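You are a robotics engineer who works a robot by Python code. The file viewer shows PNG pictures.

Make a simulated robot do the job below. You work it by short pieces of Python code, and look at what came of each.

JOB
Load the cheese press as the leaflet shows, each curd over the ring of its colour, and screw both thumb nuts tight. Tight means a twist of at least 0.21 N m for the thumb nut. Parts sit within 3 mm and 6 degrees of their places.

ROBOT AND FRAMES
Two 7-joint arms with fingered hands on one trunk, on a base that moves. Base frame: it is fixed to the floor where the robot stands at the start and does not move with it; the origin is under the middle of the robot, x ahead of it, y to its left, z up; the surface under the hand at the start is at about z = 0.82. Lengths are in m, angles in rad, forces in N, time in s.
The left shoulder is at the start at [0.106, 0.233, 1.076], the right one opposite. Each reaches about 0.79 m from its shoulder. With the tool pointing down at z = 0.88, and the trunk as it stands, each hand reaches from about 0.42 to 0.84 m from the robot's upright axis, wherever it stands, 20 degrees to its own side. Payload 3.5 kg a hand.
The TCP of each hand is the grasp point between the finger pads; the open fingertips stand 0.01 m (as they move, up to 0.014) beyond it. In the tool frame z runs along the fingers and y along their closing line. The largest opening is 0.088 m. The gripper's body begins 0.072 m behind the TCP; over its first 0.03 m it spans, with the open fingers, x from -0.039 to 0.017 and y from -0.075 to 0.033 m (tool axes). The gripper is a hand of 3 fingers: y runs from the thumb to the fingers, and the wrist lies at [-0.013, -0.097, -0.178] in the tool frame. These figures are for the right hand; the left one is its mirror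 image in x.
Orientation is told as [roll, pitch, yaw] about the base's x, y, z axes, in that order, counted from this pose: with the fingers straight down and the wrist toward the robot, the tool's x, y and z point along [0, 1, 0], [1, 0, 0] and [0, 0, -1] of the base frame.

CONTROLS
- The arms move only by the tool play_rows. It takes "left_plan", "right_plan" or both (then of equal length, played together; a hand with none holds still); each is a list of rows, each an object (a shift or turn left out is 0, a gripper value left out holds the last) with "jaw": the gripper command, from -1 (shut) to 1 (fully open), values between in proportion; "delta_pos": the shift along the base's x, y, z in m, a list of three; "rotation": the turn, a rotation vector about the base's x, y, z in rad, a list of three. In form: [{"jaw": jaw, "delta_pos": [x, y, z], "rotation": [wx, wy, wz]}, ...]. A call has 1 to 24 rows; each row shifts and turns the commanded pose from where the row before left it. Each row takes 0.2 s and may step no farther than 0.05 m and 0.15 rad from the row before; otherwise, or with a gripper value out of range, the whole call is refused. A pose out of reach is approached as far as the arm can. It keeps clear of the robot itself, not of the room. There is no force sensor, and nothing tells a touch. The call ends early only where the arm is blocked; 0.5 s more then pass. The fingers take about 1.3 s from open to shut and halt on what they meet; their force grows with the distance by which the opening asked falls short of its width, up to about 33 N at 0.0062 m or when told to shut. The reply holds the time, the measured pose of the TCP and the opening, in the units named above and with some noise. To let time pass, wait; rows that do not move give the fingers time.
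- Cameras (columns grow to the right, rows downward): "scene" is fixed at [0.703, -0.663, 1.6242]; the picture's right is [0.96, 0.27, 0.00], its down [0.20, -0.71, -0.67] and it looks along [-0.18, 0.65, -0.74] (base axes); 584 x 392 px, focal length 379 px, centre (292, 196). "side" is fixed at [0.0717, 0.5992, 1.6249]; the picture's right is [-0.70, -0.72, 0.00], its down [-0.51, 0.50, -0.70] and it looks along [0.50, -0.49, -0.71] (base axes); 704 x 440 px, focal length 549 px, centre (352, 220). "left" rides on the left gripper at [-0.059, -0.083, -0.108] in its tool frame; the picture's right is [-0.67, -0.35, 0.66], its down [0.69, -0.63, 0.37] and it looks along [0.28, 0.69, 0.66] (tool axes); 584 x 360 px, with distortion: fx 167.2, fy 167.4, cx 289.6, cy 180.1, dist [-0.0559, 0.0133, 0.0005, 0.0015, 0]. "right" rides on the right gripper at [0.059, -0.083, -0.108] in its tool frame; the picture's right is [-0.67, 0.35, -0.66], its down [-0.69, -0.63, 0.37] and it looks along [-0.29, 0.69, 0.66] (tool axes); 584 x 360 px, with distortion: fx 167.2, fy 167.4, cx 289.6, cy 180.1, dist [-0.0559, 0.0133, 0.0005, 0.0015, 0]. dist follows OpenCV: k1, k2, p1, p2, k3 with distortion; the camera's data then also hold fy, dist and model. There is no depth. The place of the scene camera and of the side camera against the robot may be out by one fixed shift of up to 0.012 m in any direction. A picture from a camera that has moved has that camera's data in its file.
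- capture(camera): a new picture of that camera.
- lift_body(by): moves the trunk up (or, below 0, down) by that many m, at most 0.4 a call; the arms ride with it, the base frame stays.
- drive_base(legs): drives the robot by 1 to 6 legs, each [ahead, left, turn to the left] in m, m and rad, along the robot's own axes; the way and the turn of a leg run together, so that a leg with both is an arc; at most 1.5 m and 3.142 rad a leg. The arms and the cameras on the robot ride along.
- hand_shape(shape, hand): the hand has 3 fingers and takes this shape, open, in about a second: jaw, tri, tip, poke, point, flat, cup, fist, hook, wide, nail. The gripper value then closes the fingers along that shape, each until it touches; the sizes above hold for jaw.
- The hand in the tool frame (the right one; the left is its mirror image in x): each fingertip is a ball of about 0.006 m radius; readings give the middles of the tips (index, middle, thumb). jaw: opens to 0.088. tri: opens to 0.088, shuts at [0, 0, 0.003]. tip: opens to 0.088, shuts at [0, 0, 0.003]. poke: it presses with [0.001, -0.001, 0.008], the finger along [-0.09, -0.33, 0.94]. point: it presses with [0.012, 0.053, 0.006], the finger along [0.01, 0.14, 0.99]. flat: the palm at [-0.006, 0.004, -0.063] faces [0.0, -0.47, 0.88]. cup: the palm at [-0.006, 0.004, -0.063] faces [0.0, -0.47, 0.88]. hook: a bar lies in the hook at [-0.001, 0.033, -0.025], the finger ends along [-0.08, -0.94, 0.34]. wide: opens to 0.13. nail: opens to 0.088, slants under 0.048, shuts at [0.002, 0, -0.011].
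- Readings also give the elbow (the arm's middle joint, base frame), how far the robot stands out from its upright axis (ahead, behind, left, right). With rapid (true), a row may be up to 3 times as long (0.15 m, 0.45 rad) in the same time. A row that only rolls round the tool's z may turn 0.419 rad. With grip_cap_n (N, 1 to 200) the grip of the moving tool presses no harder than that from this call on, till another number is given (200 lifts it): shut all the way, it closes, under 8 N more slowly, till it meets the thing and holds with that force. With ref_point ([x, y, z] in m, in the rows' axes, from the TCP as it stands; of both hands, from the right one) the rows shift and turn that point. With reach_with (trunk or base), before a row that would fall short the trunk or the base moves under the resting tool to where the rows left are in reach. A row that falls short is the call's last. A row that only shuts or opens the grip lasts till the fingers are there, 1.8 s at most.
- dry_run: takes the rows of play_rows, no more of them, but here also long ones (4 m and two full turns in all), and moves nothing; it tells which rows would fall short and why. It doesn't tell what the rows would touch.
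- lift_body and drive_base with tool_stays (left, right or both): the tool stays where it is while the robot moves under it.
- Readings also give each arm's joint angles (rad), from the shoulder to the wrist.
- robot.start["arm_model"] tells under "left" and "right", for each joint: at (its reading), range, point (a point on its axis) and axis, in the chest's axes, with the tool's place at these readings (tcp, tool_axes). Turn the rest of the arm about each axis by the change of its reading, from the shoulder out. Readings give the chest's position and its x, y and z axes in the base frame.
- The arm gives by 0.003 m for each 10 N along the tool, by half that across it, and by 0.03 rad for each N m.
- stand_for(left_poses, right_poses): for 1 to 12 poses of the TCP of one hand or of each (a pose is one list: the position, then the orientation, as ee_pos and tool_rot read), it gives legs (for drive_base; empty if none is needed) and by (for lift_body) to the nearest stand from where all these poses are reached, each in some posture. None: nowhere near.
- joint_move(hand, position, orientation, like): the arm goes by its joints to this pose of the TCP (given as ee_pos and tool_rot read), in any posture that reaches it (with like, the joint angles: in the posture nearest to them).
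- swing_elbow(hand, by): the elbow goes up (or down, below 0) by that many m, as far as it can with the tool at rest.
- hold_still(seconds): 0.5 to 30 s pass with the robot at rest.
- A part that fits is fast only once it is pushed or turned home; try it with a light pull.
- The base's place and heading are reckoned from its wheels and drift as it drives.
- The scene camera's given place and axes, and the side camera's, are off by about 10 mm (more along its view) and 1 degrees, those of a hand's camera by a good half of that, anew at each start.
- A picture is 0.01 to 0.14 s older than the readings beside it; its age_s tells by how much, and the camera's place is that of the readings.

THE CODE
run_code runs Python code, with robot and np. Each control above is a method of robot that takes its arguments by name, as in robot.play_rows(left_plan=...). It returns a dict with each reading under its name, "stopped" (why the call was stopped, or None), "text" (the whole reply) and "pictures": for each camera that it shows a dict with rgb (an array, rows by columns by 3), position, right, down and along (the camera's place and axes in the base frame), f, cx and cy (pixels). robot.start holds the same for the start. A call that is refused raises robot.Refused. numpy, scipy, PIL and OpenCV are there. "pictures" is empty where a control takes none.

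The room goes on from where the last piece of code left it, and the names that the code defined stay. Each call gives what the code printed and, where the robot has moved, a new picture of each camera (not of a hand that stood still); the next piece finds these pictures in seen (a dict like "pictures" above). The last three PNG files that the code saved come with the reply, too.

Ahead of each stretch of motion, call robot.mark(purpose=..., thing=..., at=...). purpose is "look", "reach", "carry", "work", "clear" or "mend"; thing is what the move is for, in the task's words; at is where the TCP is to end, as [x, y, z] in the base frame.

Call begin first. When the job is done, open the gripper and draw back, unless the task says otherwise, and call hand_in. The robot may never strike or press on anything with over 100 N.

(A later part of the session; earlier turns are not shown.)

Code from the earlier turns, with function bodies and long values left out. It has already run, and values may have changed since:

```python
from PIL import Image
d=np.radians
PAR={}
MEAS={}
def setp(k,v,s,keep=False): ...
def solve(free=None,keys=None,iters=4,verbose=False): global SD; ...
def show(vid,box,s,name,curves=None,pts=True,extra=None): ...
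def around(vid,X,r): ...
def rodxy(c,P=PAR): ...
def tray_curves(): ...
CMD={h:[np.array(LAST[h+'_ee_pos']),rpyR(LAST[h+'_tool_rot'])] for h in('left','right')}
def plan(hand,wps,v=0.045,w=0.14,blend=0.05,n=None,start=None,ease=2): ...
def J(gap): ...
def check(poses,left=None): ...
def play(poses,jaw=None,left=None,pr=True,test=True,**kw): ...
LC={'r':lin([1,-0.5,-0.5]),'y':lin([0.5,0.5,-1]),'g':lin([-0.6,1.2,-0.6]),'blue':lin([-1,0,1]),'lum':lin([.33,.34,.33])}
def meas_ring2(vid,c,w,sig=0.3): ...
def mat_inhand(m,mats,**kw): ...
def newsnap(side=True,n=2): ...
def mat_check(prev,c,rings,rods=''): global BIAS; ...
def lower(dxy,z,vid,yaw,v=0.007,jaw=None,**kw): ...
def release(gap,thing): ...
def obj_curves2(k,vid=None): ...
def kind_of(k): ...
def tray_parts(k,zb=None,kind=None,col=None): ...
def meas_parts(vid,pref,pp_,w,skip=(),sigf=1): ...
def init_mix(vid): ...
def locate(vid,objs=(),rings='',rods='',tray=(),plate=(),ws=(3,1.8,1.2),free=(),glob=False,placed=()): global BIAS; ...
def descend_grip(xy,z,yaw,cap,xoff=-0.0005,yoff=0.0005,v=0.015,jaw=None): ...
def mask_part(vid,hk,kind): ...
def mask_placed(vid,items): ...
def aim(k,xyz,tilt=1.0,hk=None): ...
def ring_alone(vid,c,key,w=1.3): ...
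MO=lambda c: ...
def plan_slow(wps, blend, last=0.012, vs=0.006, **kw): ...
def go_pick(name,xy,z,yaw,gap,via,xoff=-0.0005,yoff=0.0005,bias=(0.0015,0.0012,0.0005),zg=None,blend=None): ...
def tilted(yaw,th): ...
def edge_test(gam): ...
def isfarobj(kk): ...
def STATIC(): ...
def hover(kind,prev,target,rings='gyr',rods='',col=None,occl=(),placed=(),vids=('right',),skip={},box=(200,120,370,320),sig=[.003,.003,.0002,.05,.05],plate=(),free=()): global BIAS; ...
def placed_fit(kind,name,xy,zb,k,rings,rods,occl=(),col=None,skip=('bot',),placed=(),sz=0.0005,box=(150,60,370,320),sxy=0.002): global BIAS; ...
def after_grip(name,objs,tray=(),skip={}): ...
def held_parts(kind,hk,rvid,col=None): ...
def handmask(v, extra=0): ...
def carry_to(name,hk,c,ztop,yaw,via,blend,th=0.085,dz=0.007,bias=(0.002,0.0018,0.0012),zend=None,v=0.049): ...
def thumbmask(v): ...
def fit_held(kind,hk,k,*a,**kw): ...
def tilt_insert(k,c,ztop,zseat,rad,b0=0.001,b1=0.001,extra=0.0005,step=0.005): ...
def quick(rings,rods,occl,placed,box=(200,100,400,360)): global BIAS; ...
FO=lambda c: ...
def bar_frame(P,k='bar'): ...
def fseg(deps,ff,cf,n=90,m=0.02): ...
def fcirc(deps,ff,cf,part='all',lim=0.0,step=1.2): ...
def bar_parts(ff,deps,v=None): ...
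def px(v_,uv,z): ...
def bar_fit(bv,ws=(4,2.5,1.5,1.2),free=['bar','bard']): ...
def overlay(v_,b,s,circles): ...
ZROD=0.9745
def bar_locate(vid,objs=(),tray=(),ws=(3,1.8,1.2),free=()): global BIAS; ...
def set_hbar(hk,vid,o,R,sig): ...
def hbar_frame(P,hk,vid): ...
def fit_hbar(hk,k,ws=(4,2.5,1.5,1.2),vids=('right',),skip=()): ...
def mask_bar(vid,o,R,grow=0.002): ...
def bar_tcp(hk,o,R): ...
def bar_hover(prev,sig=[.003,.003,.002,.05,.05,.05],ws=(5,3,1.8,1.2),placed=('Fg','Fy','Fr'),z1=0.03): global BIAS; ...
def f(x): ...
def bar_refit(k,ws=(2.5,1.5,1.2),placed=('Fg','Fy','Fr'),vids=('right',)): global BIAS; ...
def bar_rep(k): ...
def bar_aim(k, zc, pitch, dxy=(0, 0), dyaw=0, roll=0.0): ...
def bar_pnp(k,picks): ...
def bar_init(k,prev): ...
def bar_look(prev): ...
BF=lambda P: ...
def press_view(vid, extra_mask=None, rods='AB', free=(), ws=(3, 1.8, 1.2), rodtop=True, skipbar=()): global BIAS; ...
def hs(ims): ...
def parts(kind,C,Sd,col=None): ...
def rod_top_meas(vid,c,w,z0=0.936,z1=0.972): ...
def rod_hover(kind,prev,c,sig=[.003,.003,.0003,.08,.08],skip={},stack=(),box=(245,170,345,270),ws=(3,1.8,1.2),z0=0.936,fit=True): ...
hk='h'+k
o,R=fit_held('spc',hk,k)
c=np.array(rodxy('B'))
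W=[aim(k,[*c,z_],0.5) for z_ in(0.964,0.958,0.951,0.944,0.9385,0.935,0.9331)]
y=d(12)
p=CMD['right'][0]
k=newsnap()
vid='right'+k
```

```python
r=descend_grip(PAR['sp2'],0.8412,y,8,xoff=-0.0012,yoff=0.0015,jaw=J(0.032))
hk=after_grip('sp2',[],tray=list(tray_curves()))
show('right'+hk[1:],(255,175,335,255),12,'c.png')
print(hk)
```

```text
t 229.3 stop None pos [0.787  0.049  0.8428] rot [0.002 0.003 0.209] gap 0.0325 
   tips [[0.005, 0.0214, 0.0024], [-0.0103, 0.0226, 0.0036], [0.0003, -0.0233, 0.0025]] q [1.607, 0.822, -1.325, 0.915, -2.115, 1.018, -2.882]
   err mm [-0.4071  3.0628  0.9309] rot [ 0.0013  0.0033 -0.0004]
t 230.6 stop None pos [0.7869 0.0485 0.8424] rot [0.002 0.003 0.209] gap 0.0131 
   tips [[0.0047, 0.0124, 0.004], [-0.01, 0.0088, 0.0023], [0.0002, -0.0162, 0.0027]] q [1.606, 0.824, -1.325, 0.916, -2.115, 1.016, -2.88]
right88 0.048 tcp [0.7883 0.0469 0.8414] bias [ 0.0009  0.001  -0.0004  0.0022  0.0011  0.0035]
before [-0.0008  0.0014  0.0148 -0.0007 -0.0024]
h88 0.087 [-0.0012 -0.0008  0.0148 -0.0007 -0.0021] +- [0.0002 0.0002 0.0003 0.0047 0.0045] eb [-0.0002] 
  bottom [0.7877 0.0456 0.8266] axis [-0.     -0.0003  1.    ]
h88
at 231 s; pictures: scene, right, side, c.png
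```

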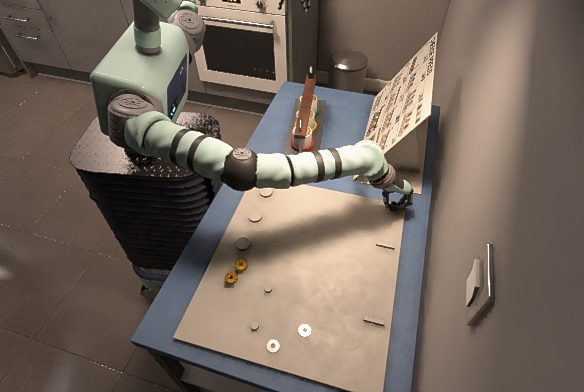

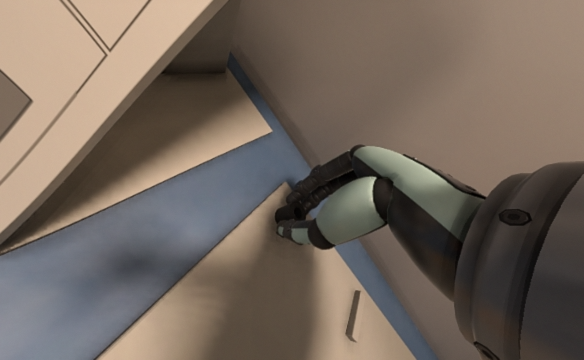

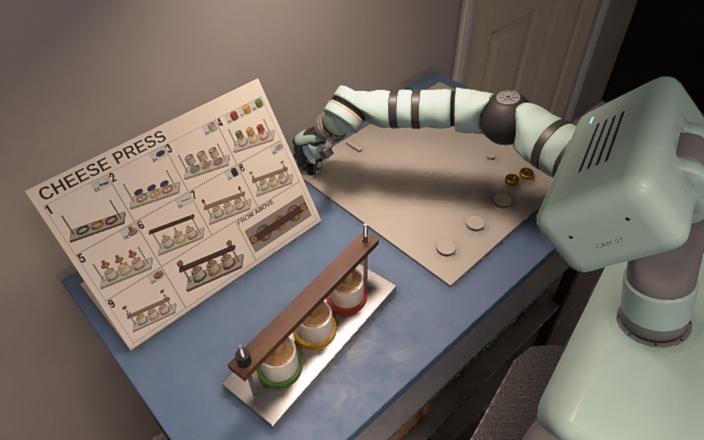

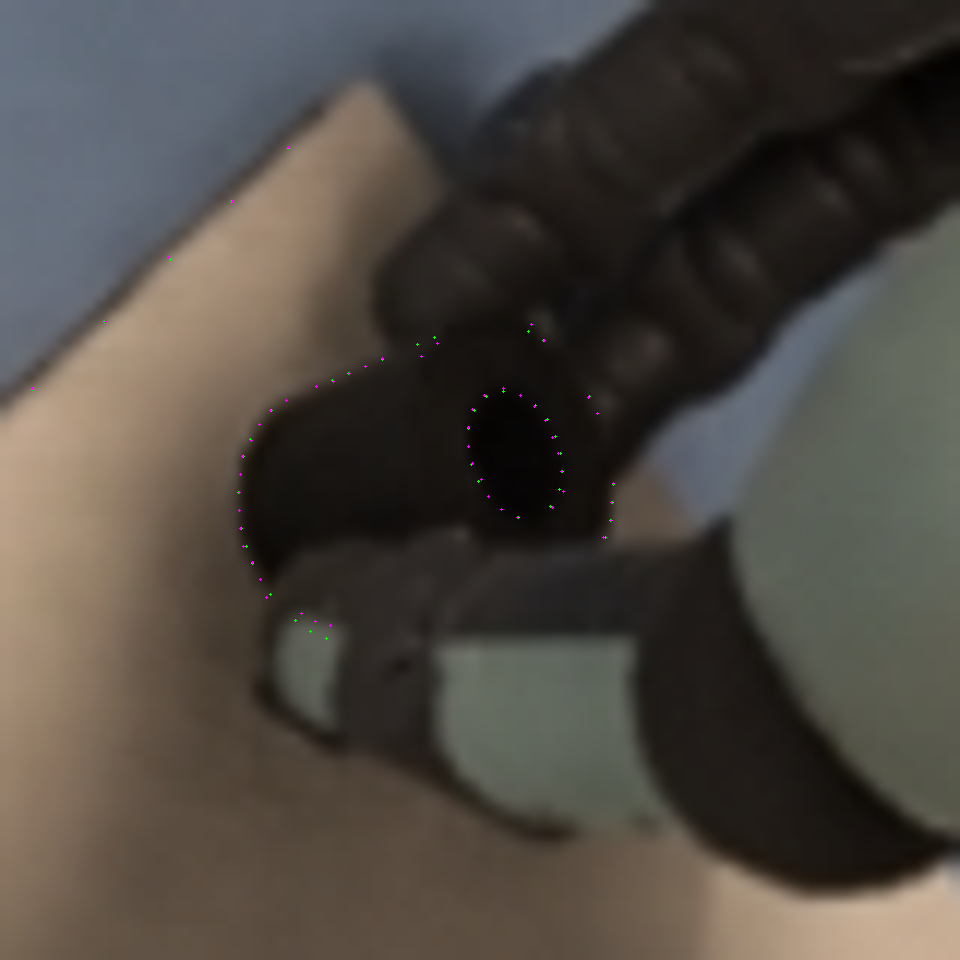

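```python
y=d(10); p=CMD['right'][0]
r=carry_to('spacer',hk,rodxy('A'),ZROD,y,lambda T,Rt:[((p[0]-0.004,p[1]-0.001,0.90),d(12)),((0.66,0.045,0.99),d(11)),(T+[0.008,-0.005,0.032],Rt)],[0.03,0.07,0.022],th=0,dz=0.007,zend=0.949,bias=(0.0,0.002,0.002))
k,off=rod_hover('spc',hk,'A')
```

```text
14 t 233.8 stop None pos [0.4956 0.1753 0.9966] rot [0.004 0.001 0.172] gap 0.0113 
   tips [[0.0069, 0.0116, 0.0027], [-0.0092, 0.0092, 0.0034], [0.0007, -0.0138, 0.0035]] q [2.035, 1.002, -1.358, 2.117, -2.426, 1.798, -2.093]
   err mm [-0.9515  3.6672  2.2908] rot [ 0.0038  0.0017 -0.0025]
right89 0.165 tcp [0.4943 0.1753 0.9956] [0.0002 0.0002 0.0002] bias [-0.0023  0.0037  0.0013  0.0036  0.0008 -0.0047]
h89 0.104 [-0.0017  0.0007  0.0148  0.0118 -0.0096] +- [0.0002 0.0003 0.0003 0.0164 0.0104] eb [0.0001] 
  bottom [0.4952 0.1738 0.9808] axis [0.0108 0.0079 0.9999]
  off mm [-0.7413  1.525 ] over top 6.304917539191046 [('htop', 10, 0.02), ('hbot', 12, -0.01), ('hs-1', 5, 0.04), ('hhole', 18, -0.04)]
at 234 s; pictures: scene, right, side, a.png, c.png, b.png
```

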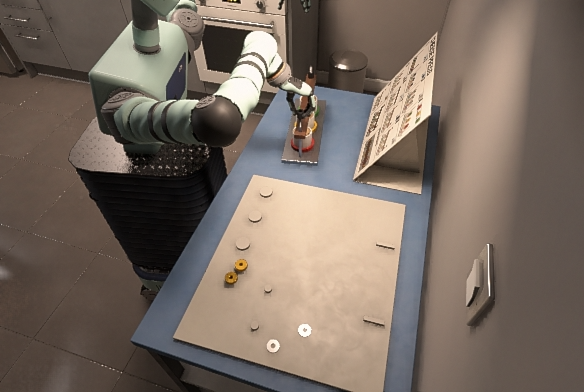

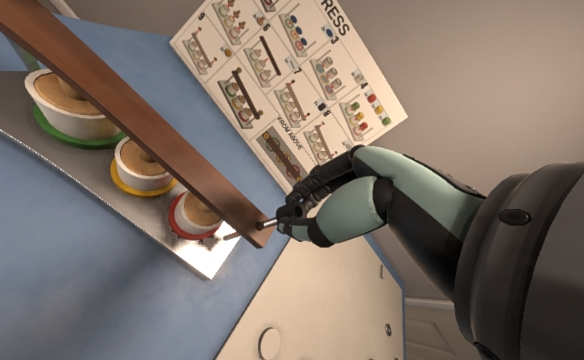

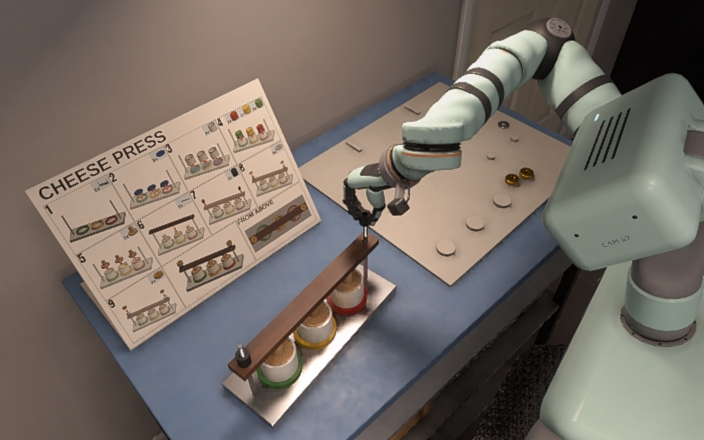

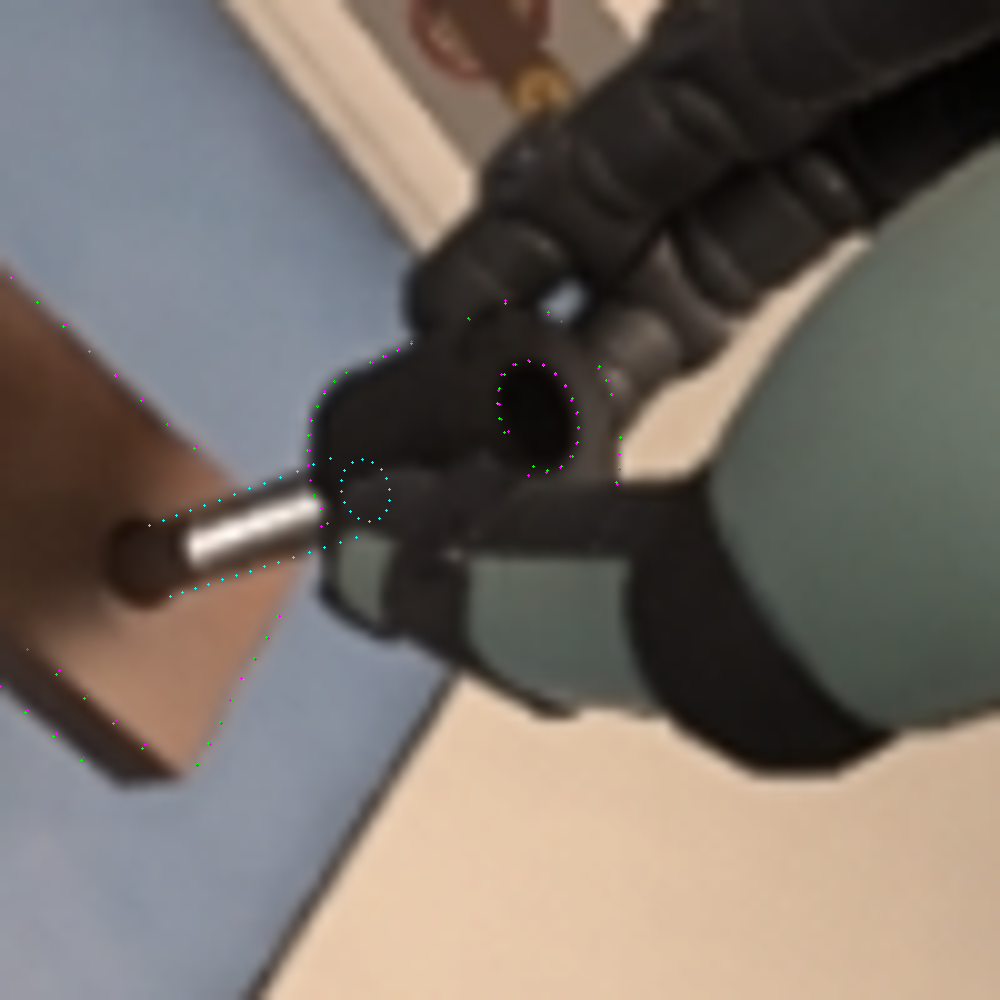

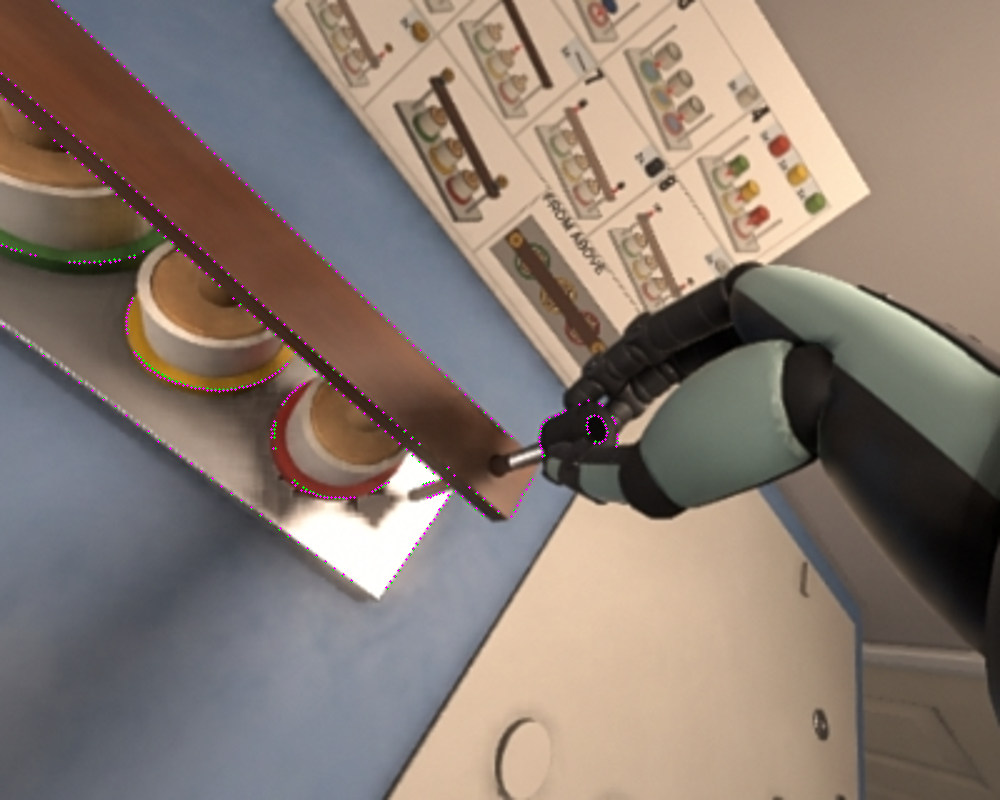

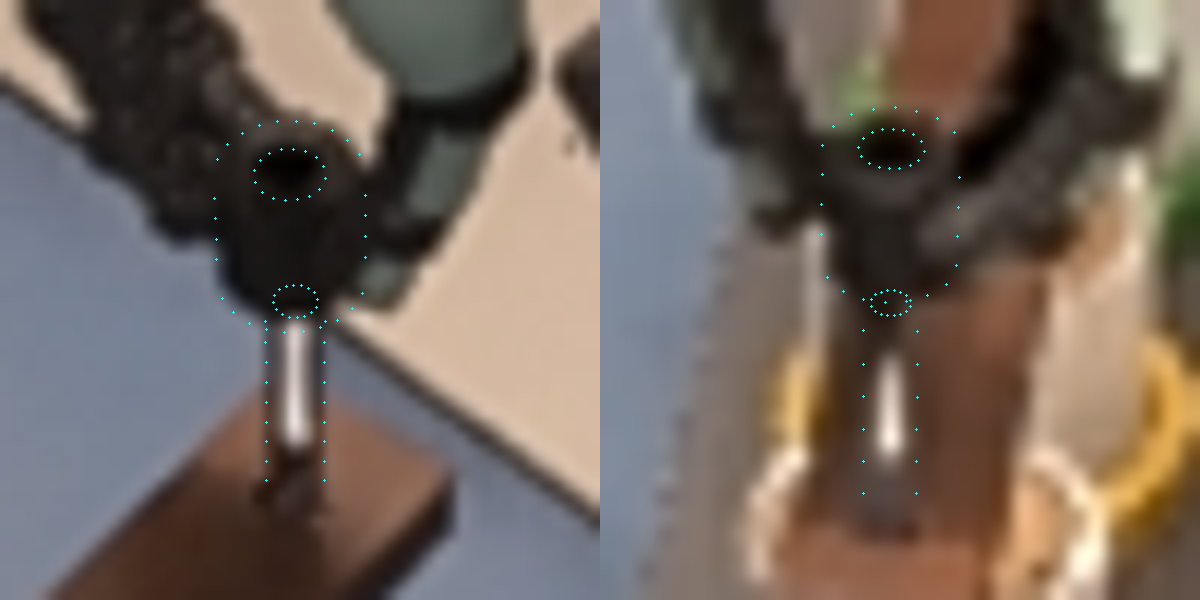

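```python
c=np.array(rodxy('A'))+[-0.0003,0.0004]
W=[aim(k,[*c,ZROD+dz],f) for dz,f in((0.004,0.6),(0.0022,1))]
r=play(W,test=False)
k,off=rod_hover('spc','h'+k,'A',sig=[.003,.003,.0002,.08,.08])
```

```text
t 234.7 stop None pos [0.4954 0.1737 0.9918] rot [ 0.005 -0.015  0.173] gap 0.0113 
   tips [[0.0069, 0.0116, 0.0027], [-0.0092, 0.0092, 0.0034], [0.0007, -0.0138, 0.0035]] q [2.026, 1.007, -1.367, 2.133, -2.45, 1.791, -2.077]
   err mm [-1.4334  3.309   1.5958] rot [-0.0004 -0.0031 -0.0015]
right90 0.169 tcp [0.4953 0.1734 0.9907] [0.0002 0.0003 0.0001] bias [-0.0015  0.003   0.0005 -0.0012 -0.0041 -0.0034]
h90 0.107 [-0.0017  0.0008  0.0148  0.0177 -0.0138] +- [0.0002 0.0002 0.0002 0.0142 0.0099] eb [0.] 
  bottom [0.4966 0.1719 0.9759] axis [0.0002 0.01   0.9999]
  off mm [ 0.6188 -0.4247] over top 1.3970319045795154 [('htop', 9, 0.03), ('hbot', 11, 0.01), ('hs-1', 5, 0.04), ('hhole', 19, -0.02)]
at 235 s; pictures: scene, right, side, a.png, c.png, b.png
```

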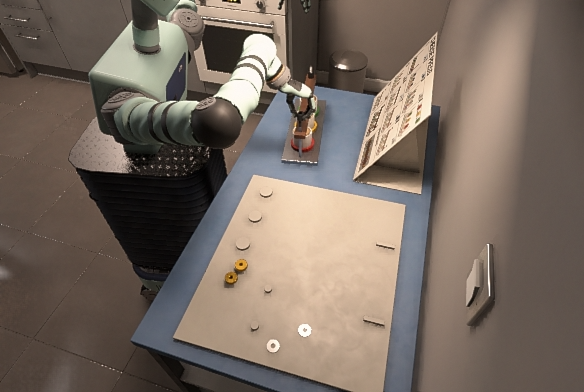

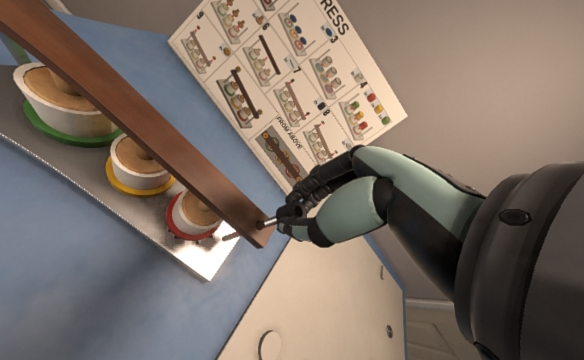

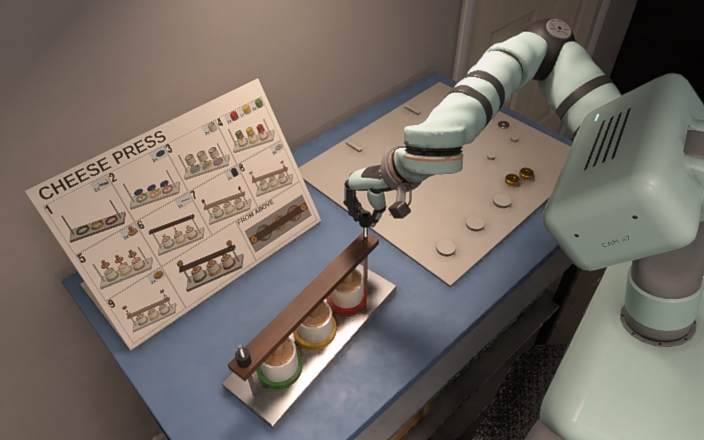

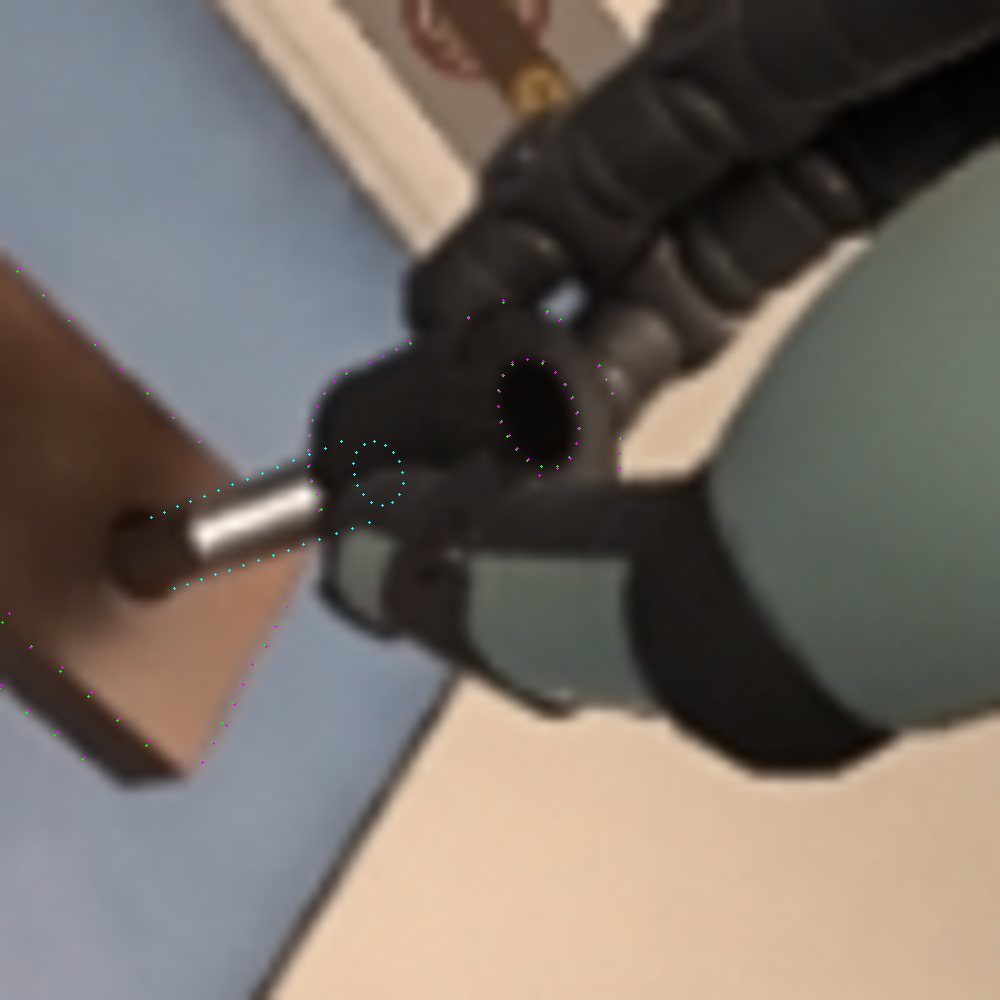

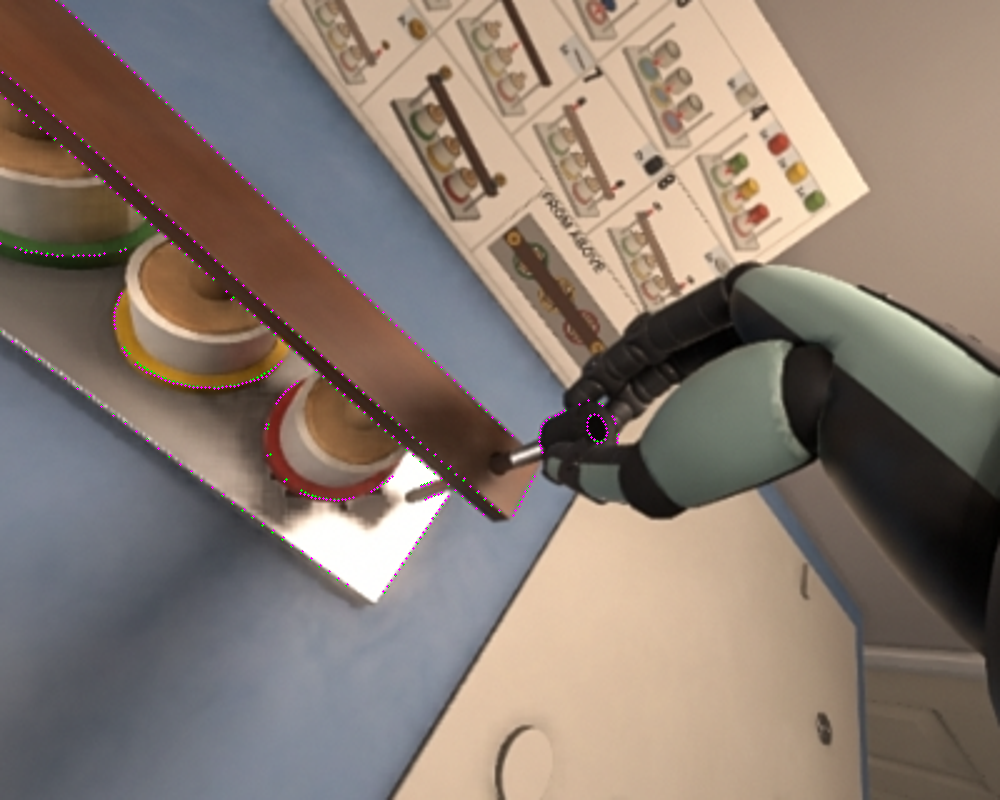

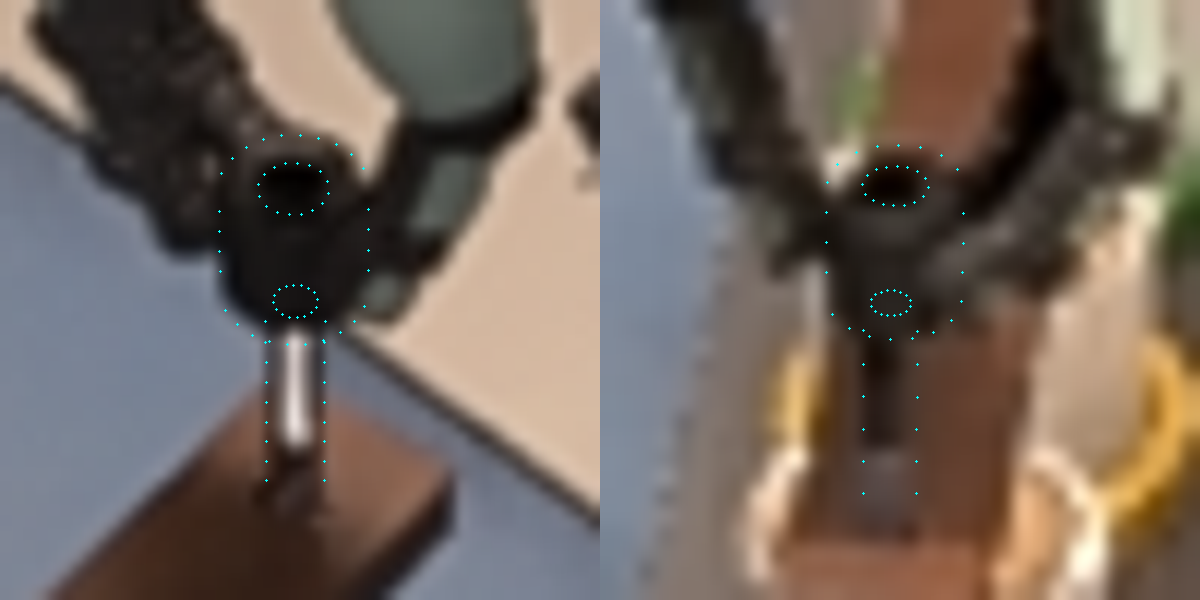

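```python
c=np.array(rodxy('A'))+[0.0001,-0.0001]
W=[aim(k,[*c,ZROD+dz],0.3) for dz in(0.0003,-0.0015,-0.0035,-0.006)]
r=play(W,test=False)
k,off=rod_hover('spc','h'+k,'A',sig=[.003,.003,.0005,.08,.08])
```

```text
t 235.9 stop None pos [0.4948 0.1722 0.9845] rot [ 0.013 -0.011  0.173] gap 0.0114 
   tips [[0.0069, 0.0116, 0.0027], [-0.0092, 0.0092, 0.0034], [0.0007, -0.0138, 0.0035]] q [2.009, 1.009, -1.37, 2.143, -2.463, 1.778, -2.059]
   err mm [-1.5138  1.5287  1.6885] rot [ 0.0038  0.0022 -0.0014]
right91 0.161 tcp [0.4949 0.173  0.9838] [0.0002 0.0002 0.0001] bias [-0.0014  0.0024  0.0009  0.0035  0.0002 -0.0039]
h91 0.083 [-0.0017  0.0008  0.0148  0.017  -0.0099] +- [0.0003 0.0004 0.0004 0.0147 0.0104] eb [0.0001] 
  bottom [0.4961 0.1717 0.9689] axis [ 0.0044 -0.0017  1.    ]
  off mm [ 0.126  -0.6172] over top -5.5950381993820075 [('htop', 9, 0.02), ('hbot', 11, 0.01), ('hs-1', 5, 0.04), ('hhole', 19, 0.01)]
at 236 s; pictures: scene, right, side, a.png, c.png, b.png
```

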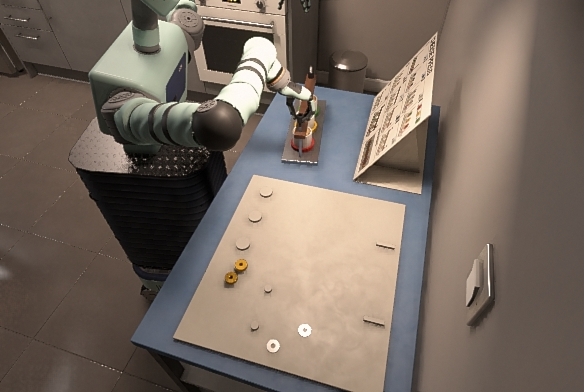

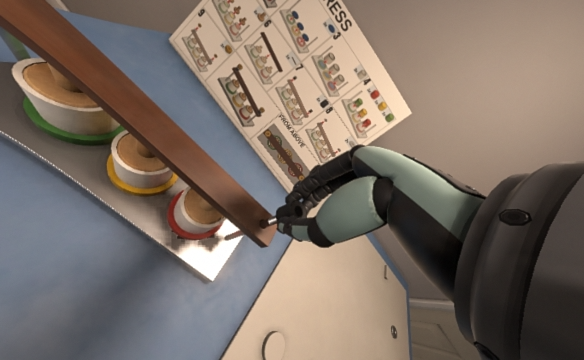

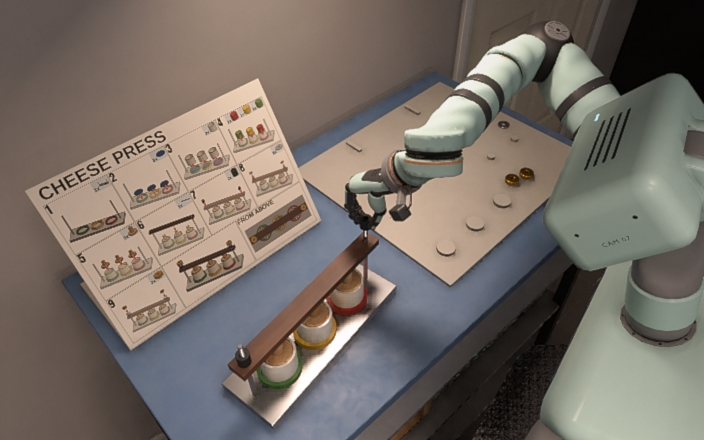

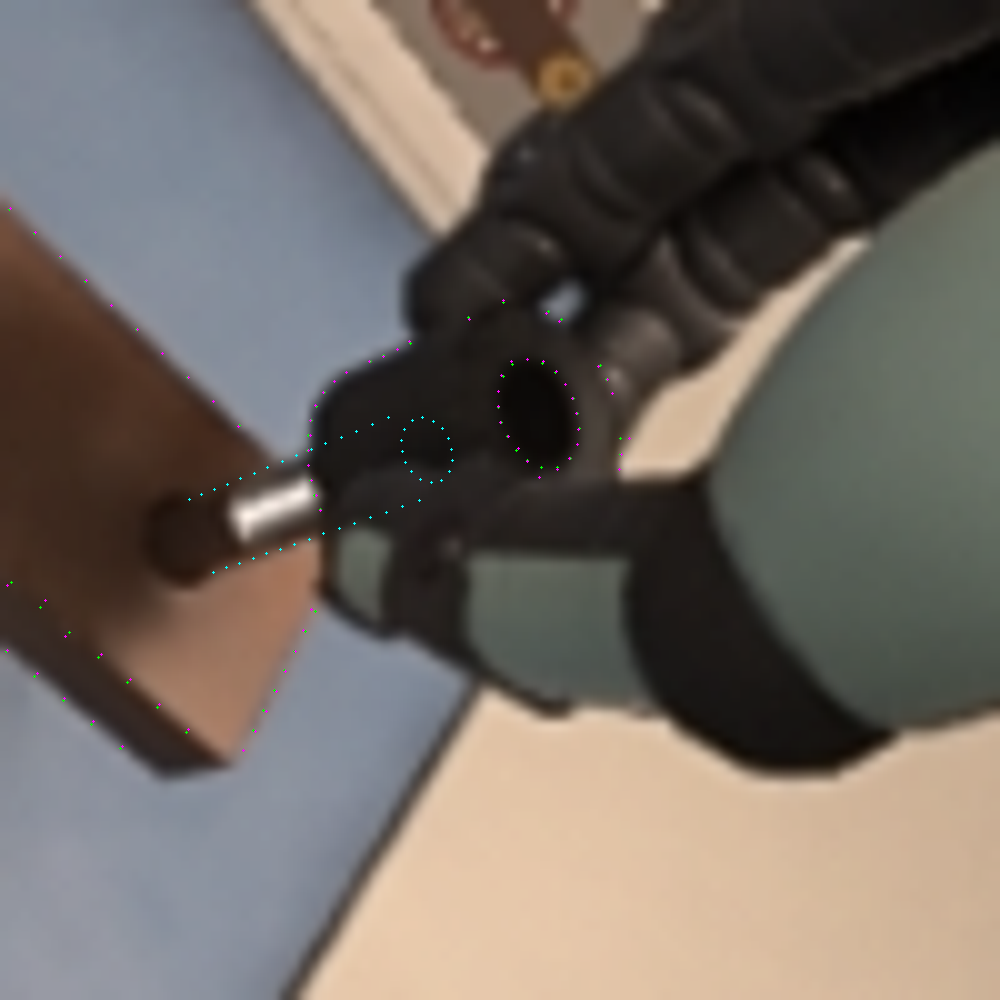

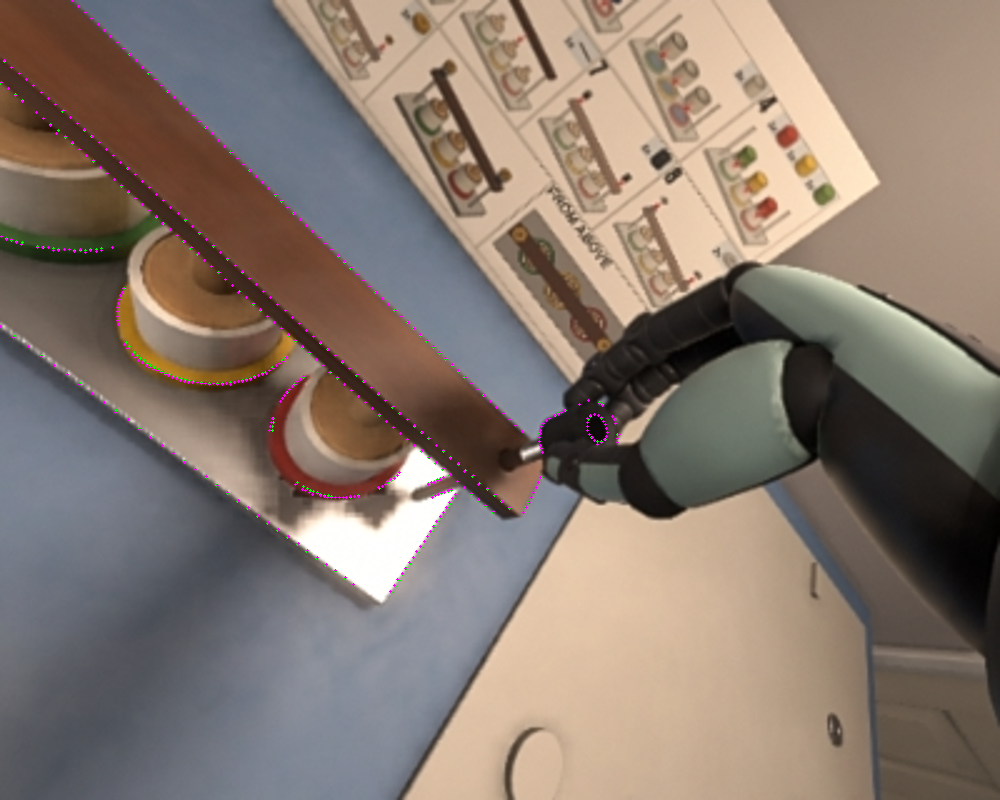

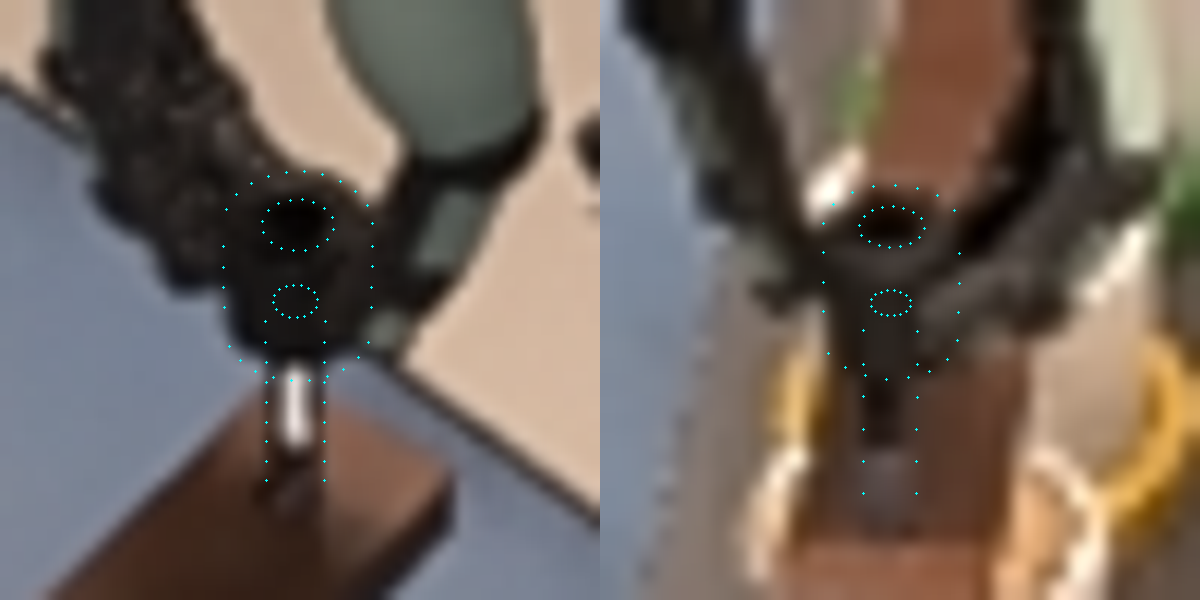

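```python
c=np.array(rodxy('A'))+[0,-0.0002]
W=[aim(k,[*c,z_],0.3) for z_ in(0.9645,0.958,0.951,0.944,0.9385,0.935,0.9331)]
r=play(W)
r=release(0.038,'spacer')
k=newsnap(); vid='right'+k; init_mix(vid); print(k)
SP=lambda c:(*rodxy(c),0.933,0.953,0.0105)
press_view(vid,extra_mask=[SP('A'),SP('B')])
setp('SA',[*rodxy('A'),0.9328],[.001,.001,.002])
for w in(2,1.2):
    meas_parts(vid,'SA',tray_parts('SA',lambda P:P['SA'][2],'spc'),w,skip=('hole',)); solve(['SA'],iters=3)
print(PAR['SA'],rodxy('A'))
show(vid,(235,160,345,270),8,'a.png')
ims=[show(v_,around(v_,np.r_[PAR[w_],0.829],18),12,None,pts=False) for v_,w_ in(('right50','w2'),('right51','w2'),('right66','w1'),('right66','w2'))]
Image.fromarray(hs(ims)).save('b.png')
```

```text
t 237.6 stop None pos [0.4951 0.1737 0.9484] rot [ 0.012 -0.015  0.171] gap 0.0114 
   tips [[0.0052, 0.0109, 0.0031], [-0.0108, 0.0103, 0.0029], [0.0005, -0.0136, 0.0024]] q [1.948, 0.983, -1.415, 2.169, -2.545, 1.745, -1.988]
   err mm [-1.068   2.6039  1.3958] rot [ 0.004  -0.0005 -0.0034]
t 239.0 stop None pos [0.4953 0.1741 0.9478] rot [ 0.014 -0.011  0.172] gap 0.0364 
   tips [[0.0051, 0.0252, 0.004], [-0.009, 0.0257, 0.0029], [0.0008, -0.026, 0.0034]] q [1.946, 0.983, -1.417, 2.169, -2.545, 1.745, -1.988]
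92
right92 0.208 tcp [0.4947 0.1737 0.9476] [0.0002 0.0003 0.0001] bias [-0.0014  0.0026  0.0006  0.004  -0.0006 -0.0019]
[0.4961 0.1716 0.9334] (np.float64(0.4959889882865716), np.float64(0.17230349914694765))
at 239 s; pictures: scene, right, side, a.png, b.png
```

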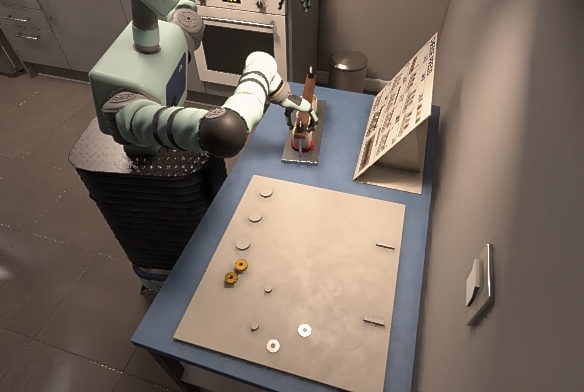

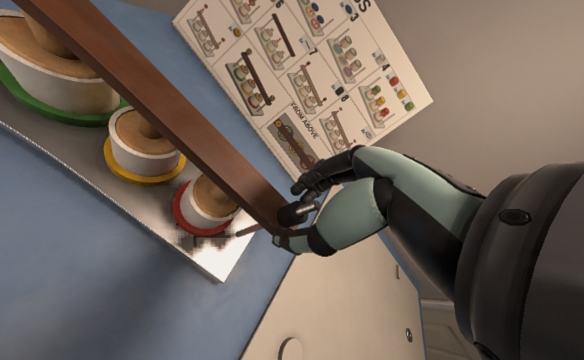

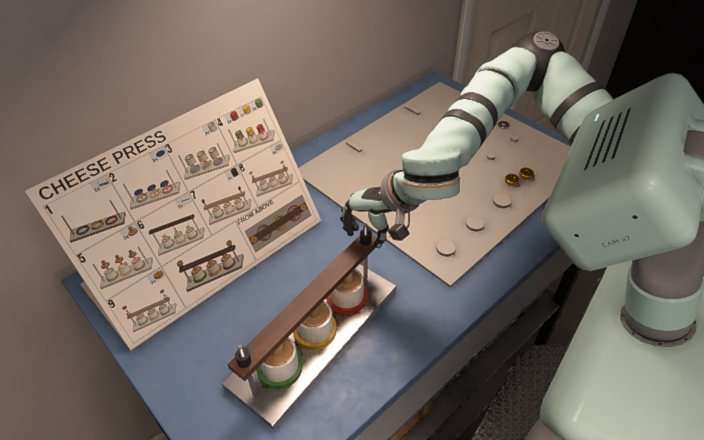

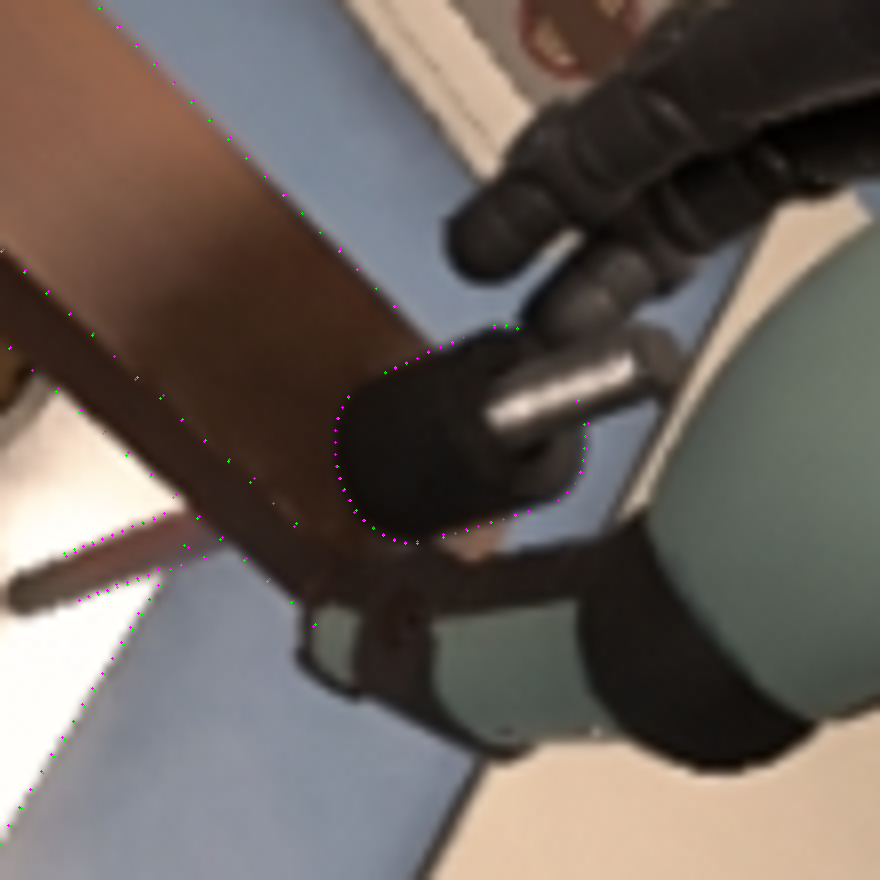

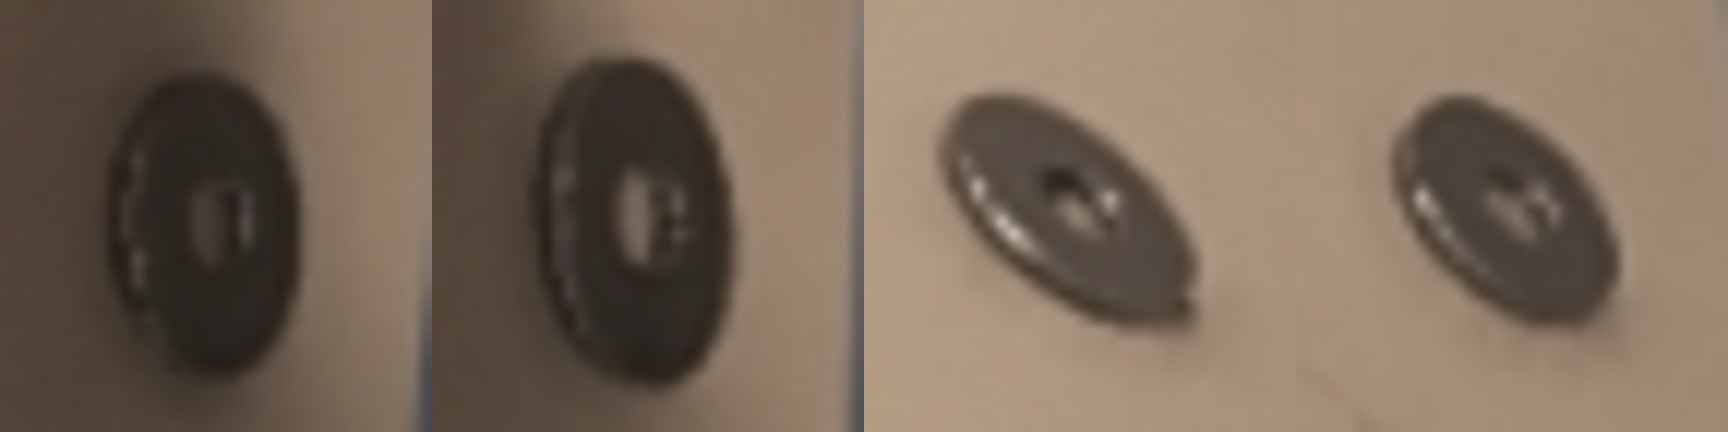

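```python
_parts3=parts
setp('wsh',[0.0137,0.0028,0.0047],[0.001,0.001,0.001])
def parts(kind,C,Sd,col=None):
    if kind!='wash': return _parts3(kind,C,Sd,col)
    F=lambda P:P['wsh']; dp=['wsh']; pol=col or -1; kw=dict(chan=LC['lum'],pol=pol,thr=7)
    return {'top':(C(lambda P:(F(P)[1]-0.0003,F(P)[0]),dp,'far',0.0),kw),'bot':(C(lambda P:(0.0003,F(P)[0]),dp,'near',0.05),kw),
            'hn':(C(lambda P:(F(P)[1],F(P)[2]),dp,'near',0.3),dict(chan=LC['lum'],pol=-pol,thr=7)),'hf':(C(lambda P:(0,F(P)[2]),dp,'far',0.3),dict(chan=LC['lum'],pol=-pol,thr=7))}
_kind0=kind_of
def kind_of(k): return 'wash' if k in('w1','w2') else 'nut' if k.startswith('nut') else _kind0(k)
for key in list(MEAS):
    if key[1][:2] in('w1','w2'): MEAS.pop(key)
for w in(2,1.2):
    for v_,w_ in(('right50','w2'),('right51','w2'),('right66','w1'),('right66','w2'),('right65','w1'),('right65','w2'),('right60','w1'),('right71','w2'),('right72','w2')):
        meas_parts(v_,w_,tray_parts(w_),w)
    e=solve(['wsh','w1','w2'],iters=3); print(e,PAR['wsh'],SD['wsh'],PAR['w1'],PAR['w2'])
ims=[show(v_,around(v_,np.r_[PAR[w_],0.829],18),10,None) for v_,w_ in(('right50','w2'),('right51','w2'),('right66','w1'),('right66','w2'))]
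Image.fromarray(hs(ims)).save('b.png')
p=CMD['right'][0]
for yy in (0,-5,-10,-15,-20):
    y=d(yy)
    print(yy,check(plan('right',[((p[0]+0.001,p[1],1.01),d(10)),((0.55,0.05,1.0),d(5)),((0.64,-0.335,0.92),y),((0.641,-0.339,0.828),y)])))
```

```text
0.12014246388293873 [0.0139 0.0035 0.0049] [0.0001 0.0001 0.0001] [ 0.6415 -0.3388] [ 0.5866 -0.3881]
0.11933040788411257 [0.0139 0.0035 0.0049] [0.0001 0.0001 0.0001] [ 0.6415 -0.3388] [ 0.5866 -0.3881]
0 right hand would fall short: row 13, 14 (row 13: joint 7 at its end (1 is at the shoulder); short by 0.01 m and 0.0 rad; another posture of the arm reaches the last pose; with reach_with the robot looks for a place from which the rows are in reach)
-5 every row is in reach
-10 every row is in reach
-15 every row is in reach
-20 every row is in reach
at 239 s; pictures: scene, side, b.png
```

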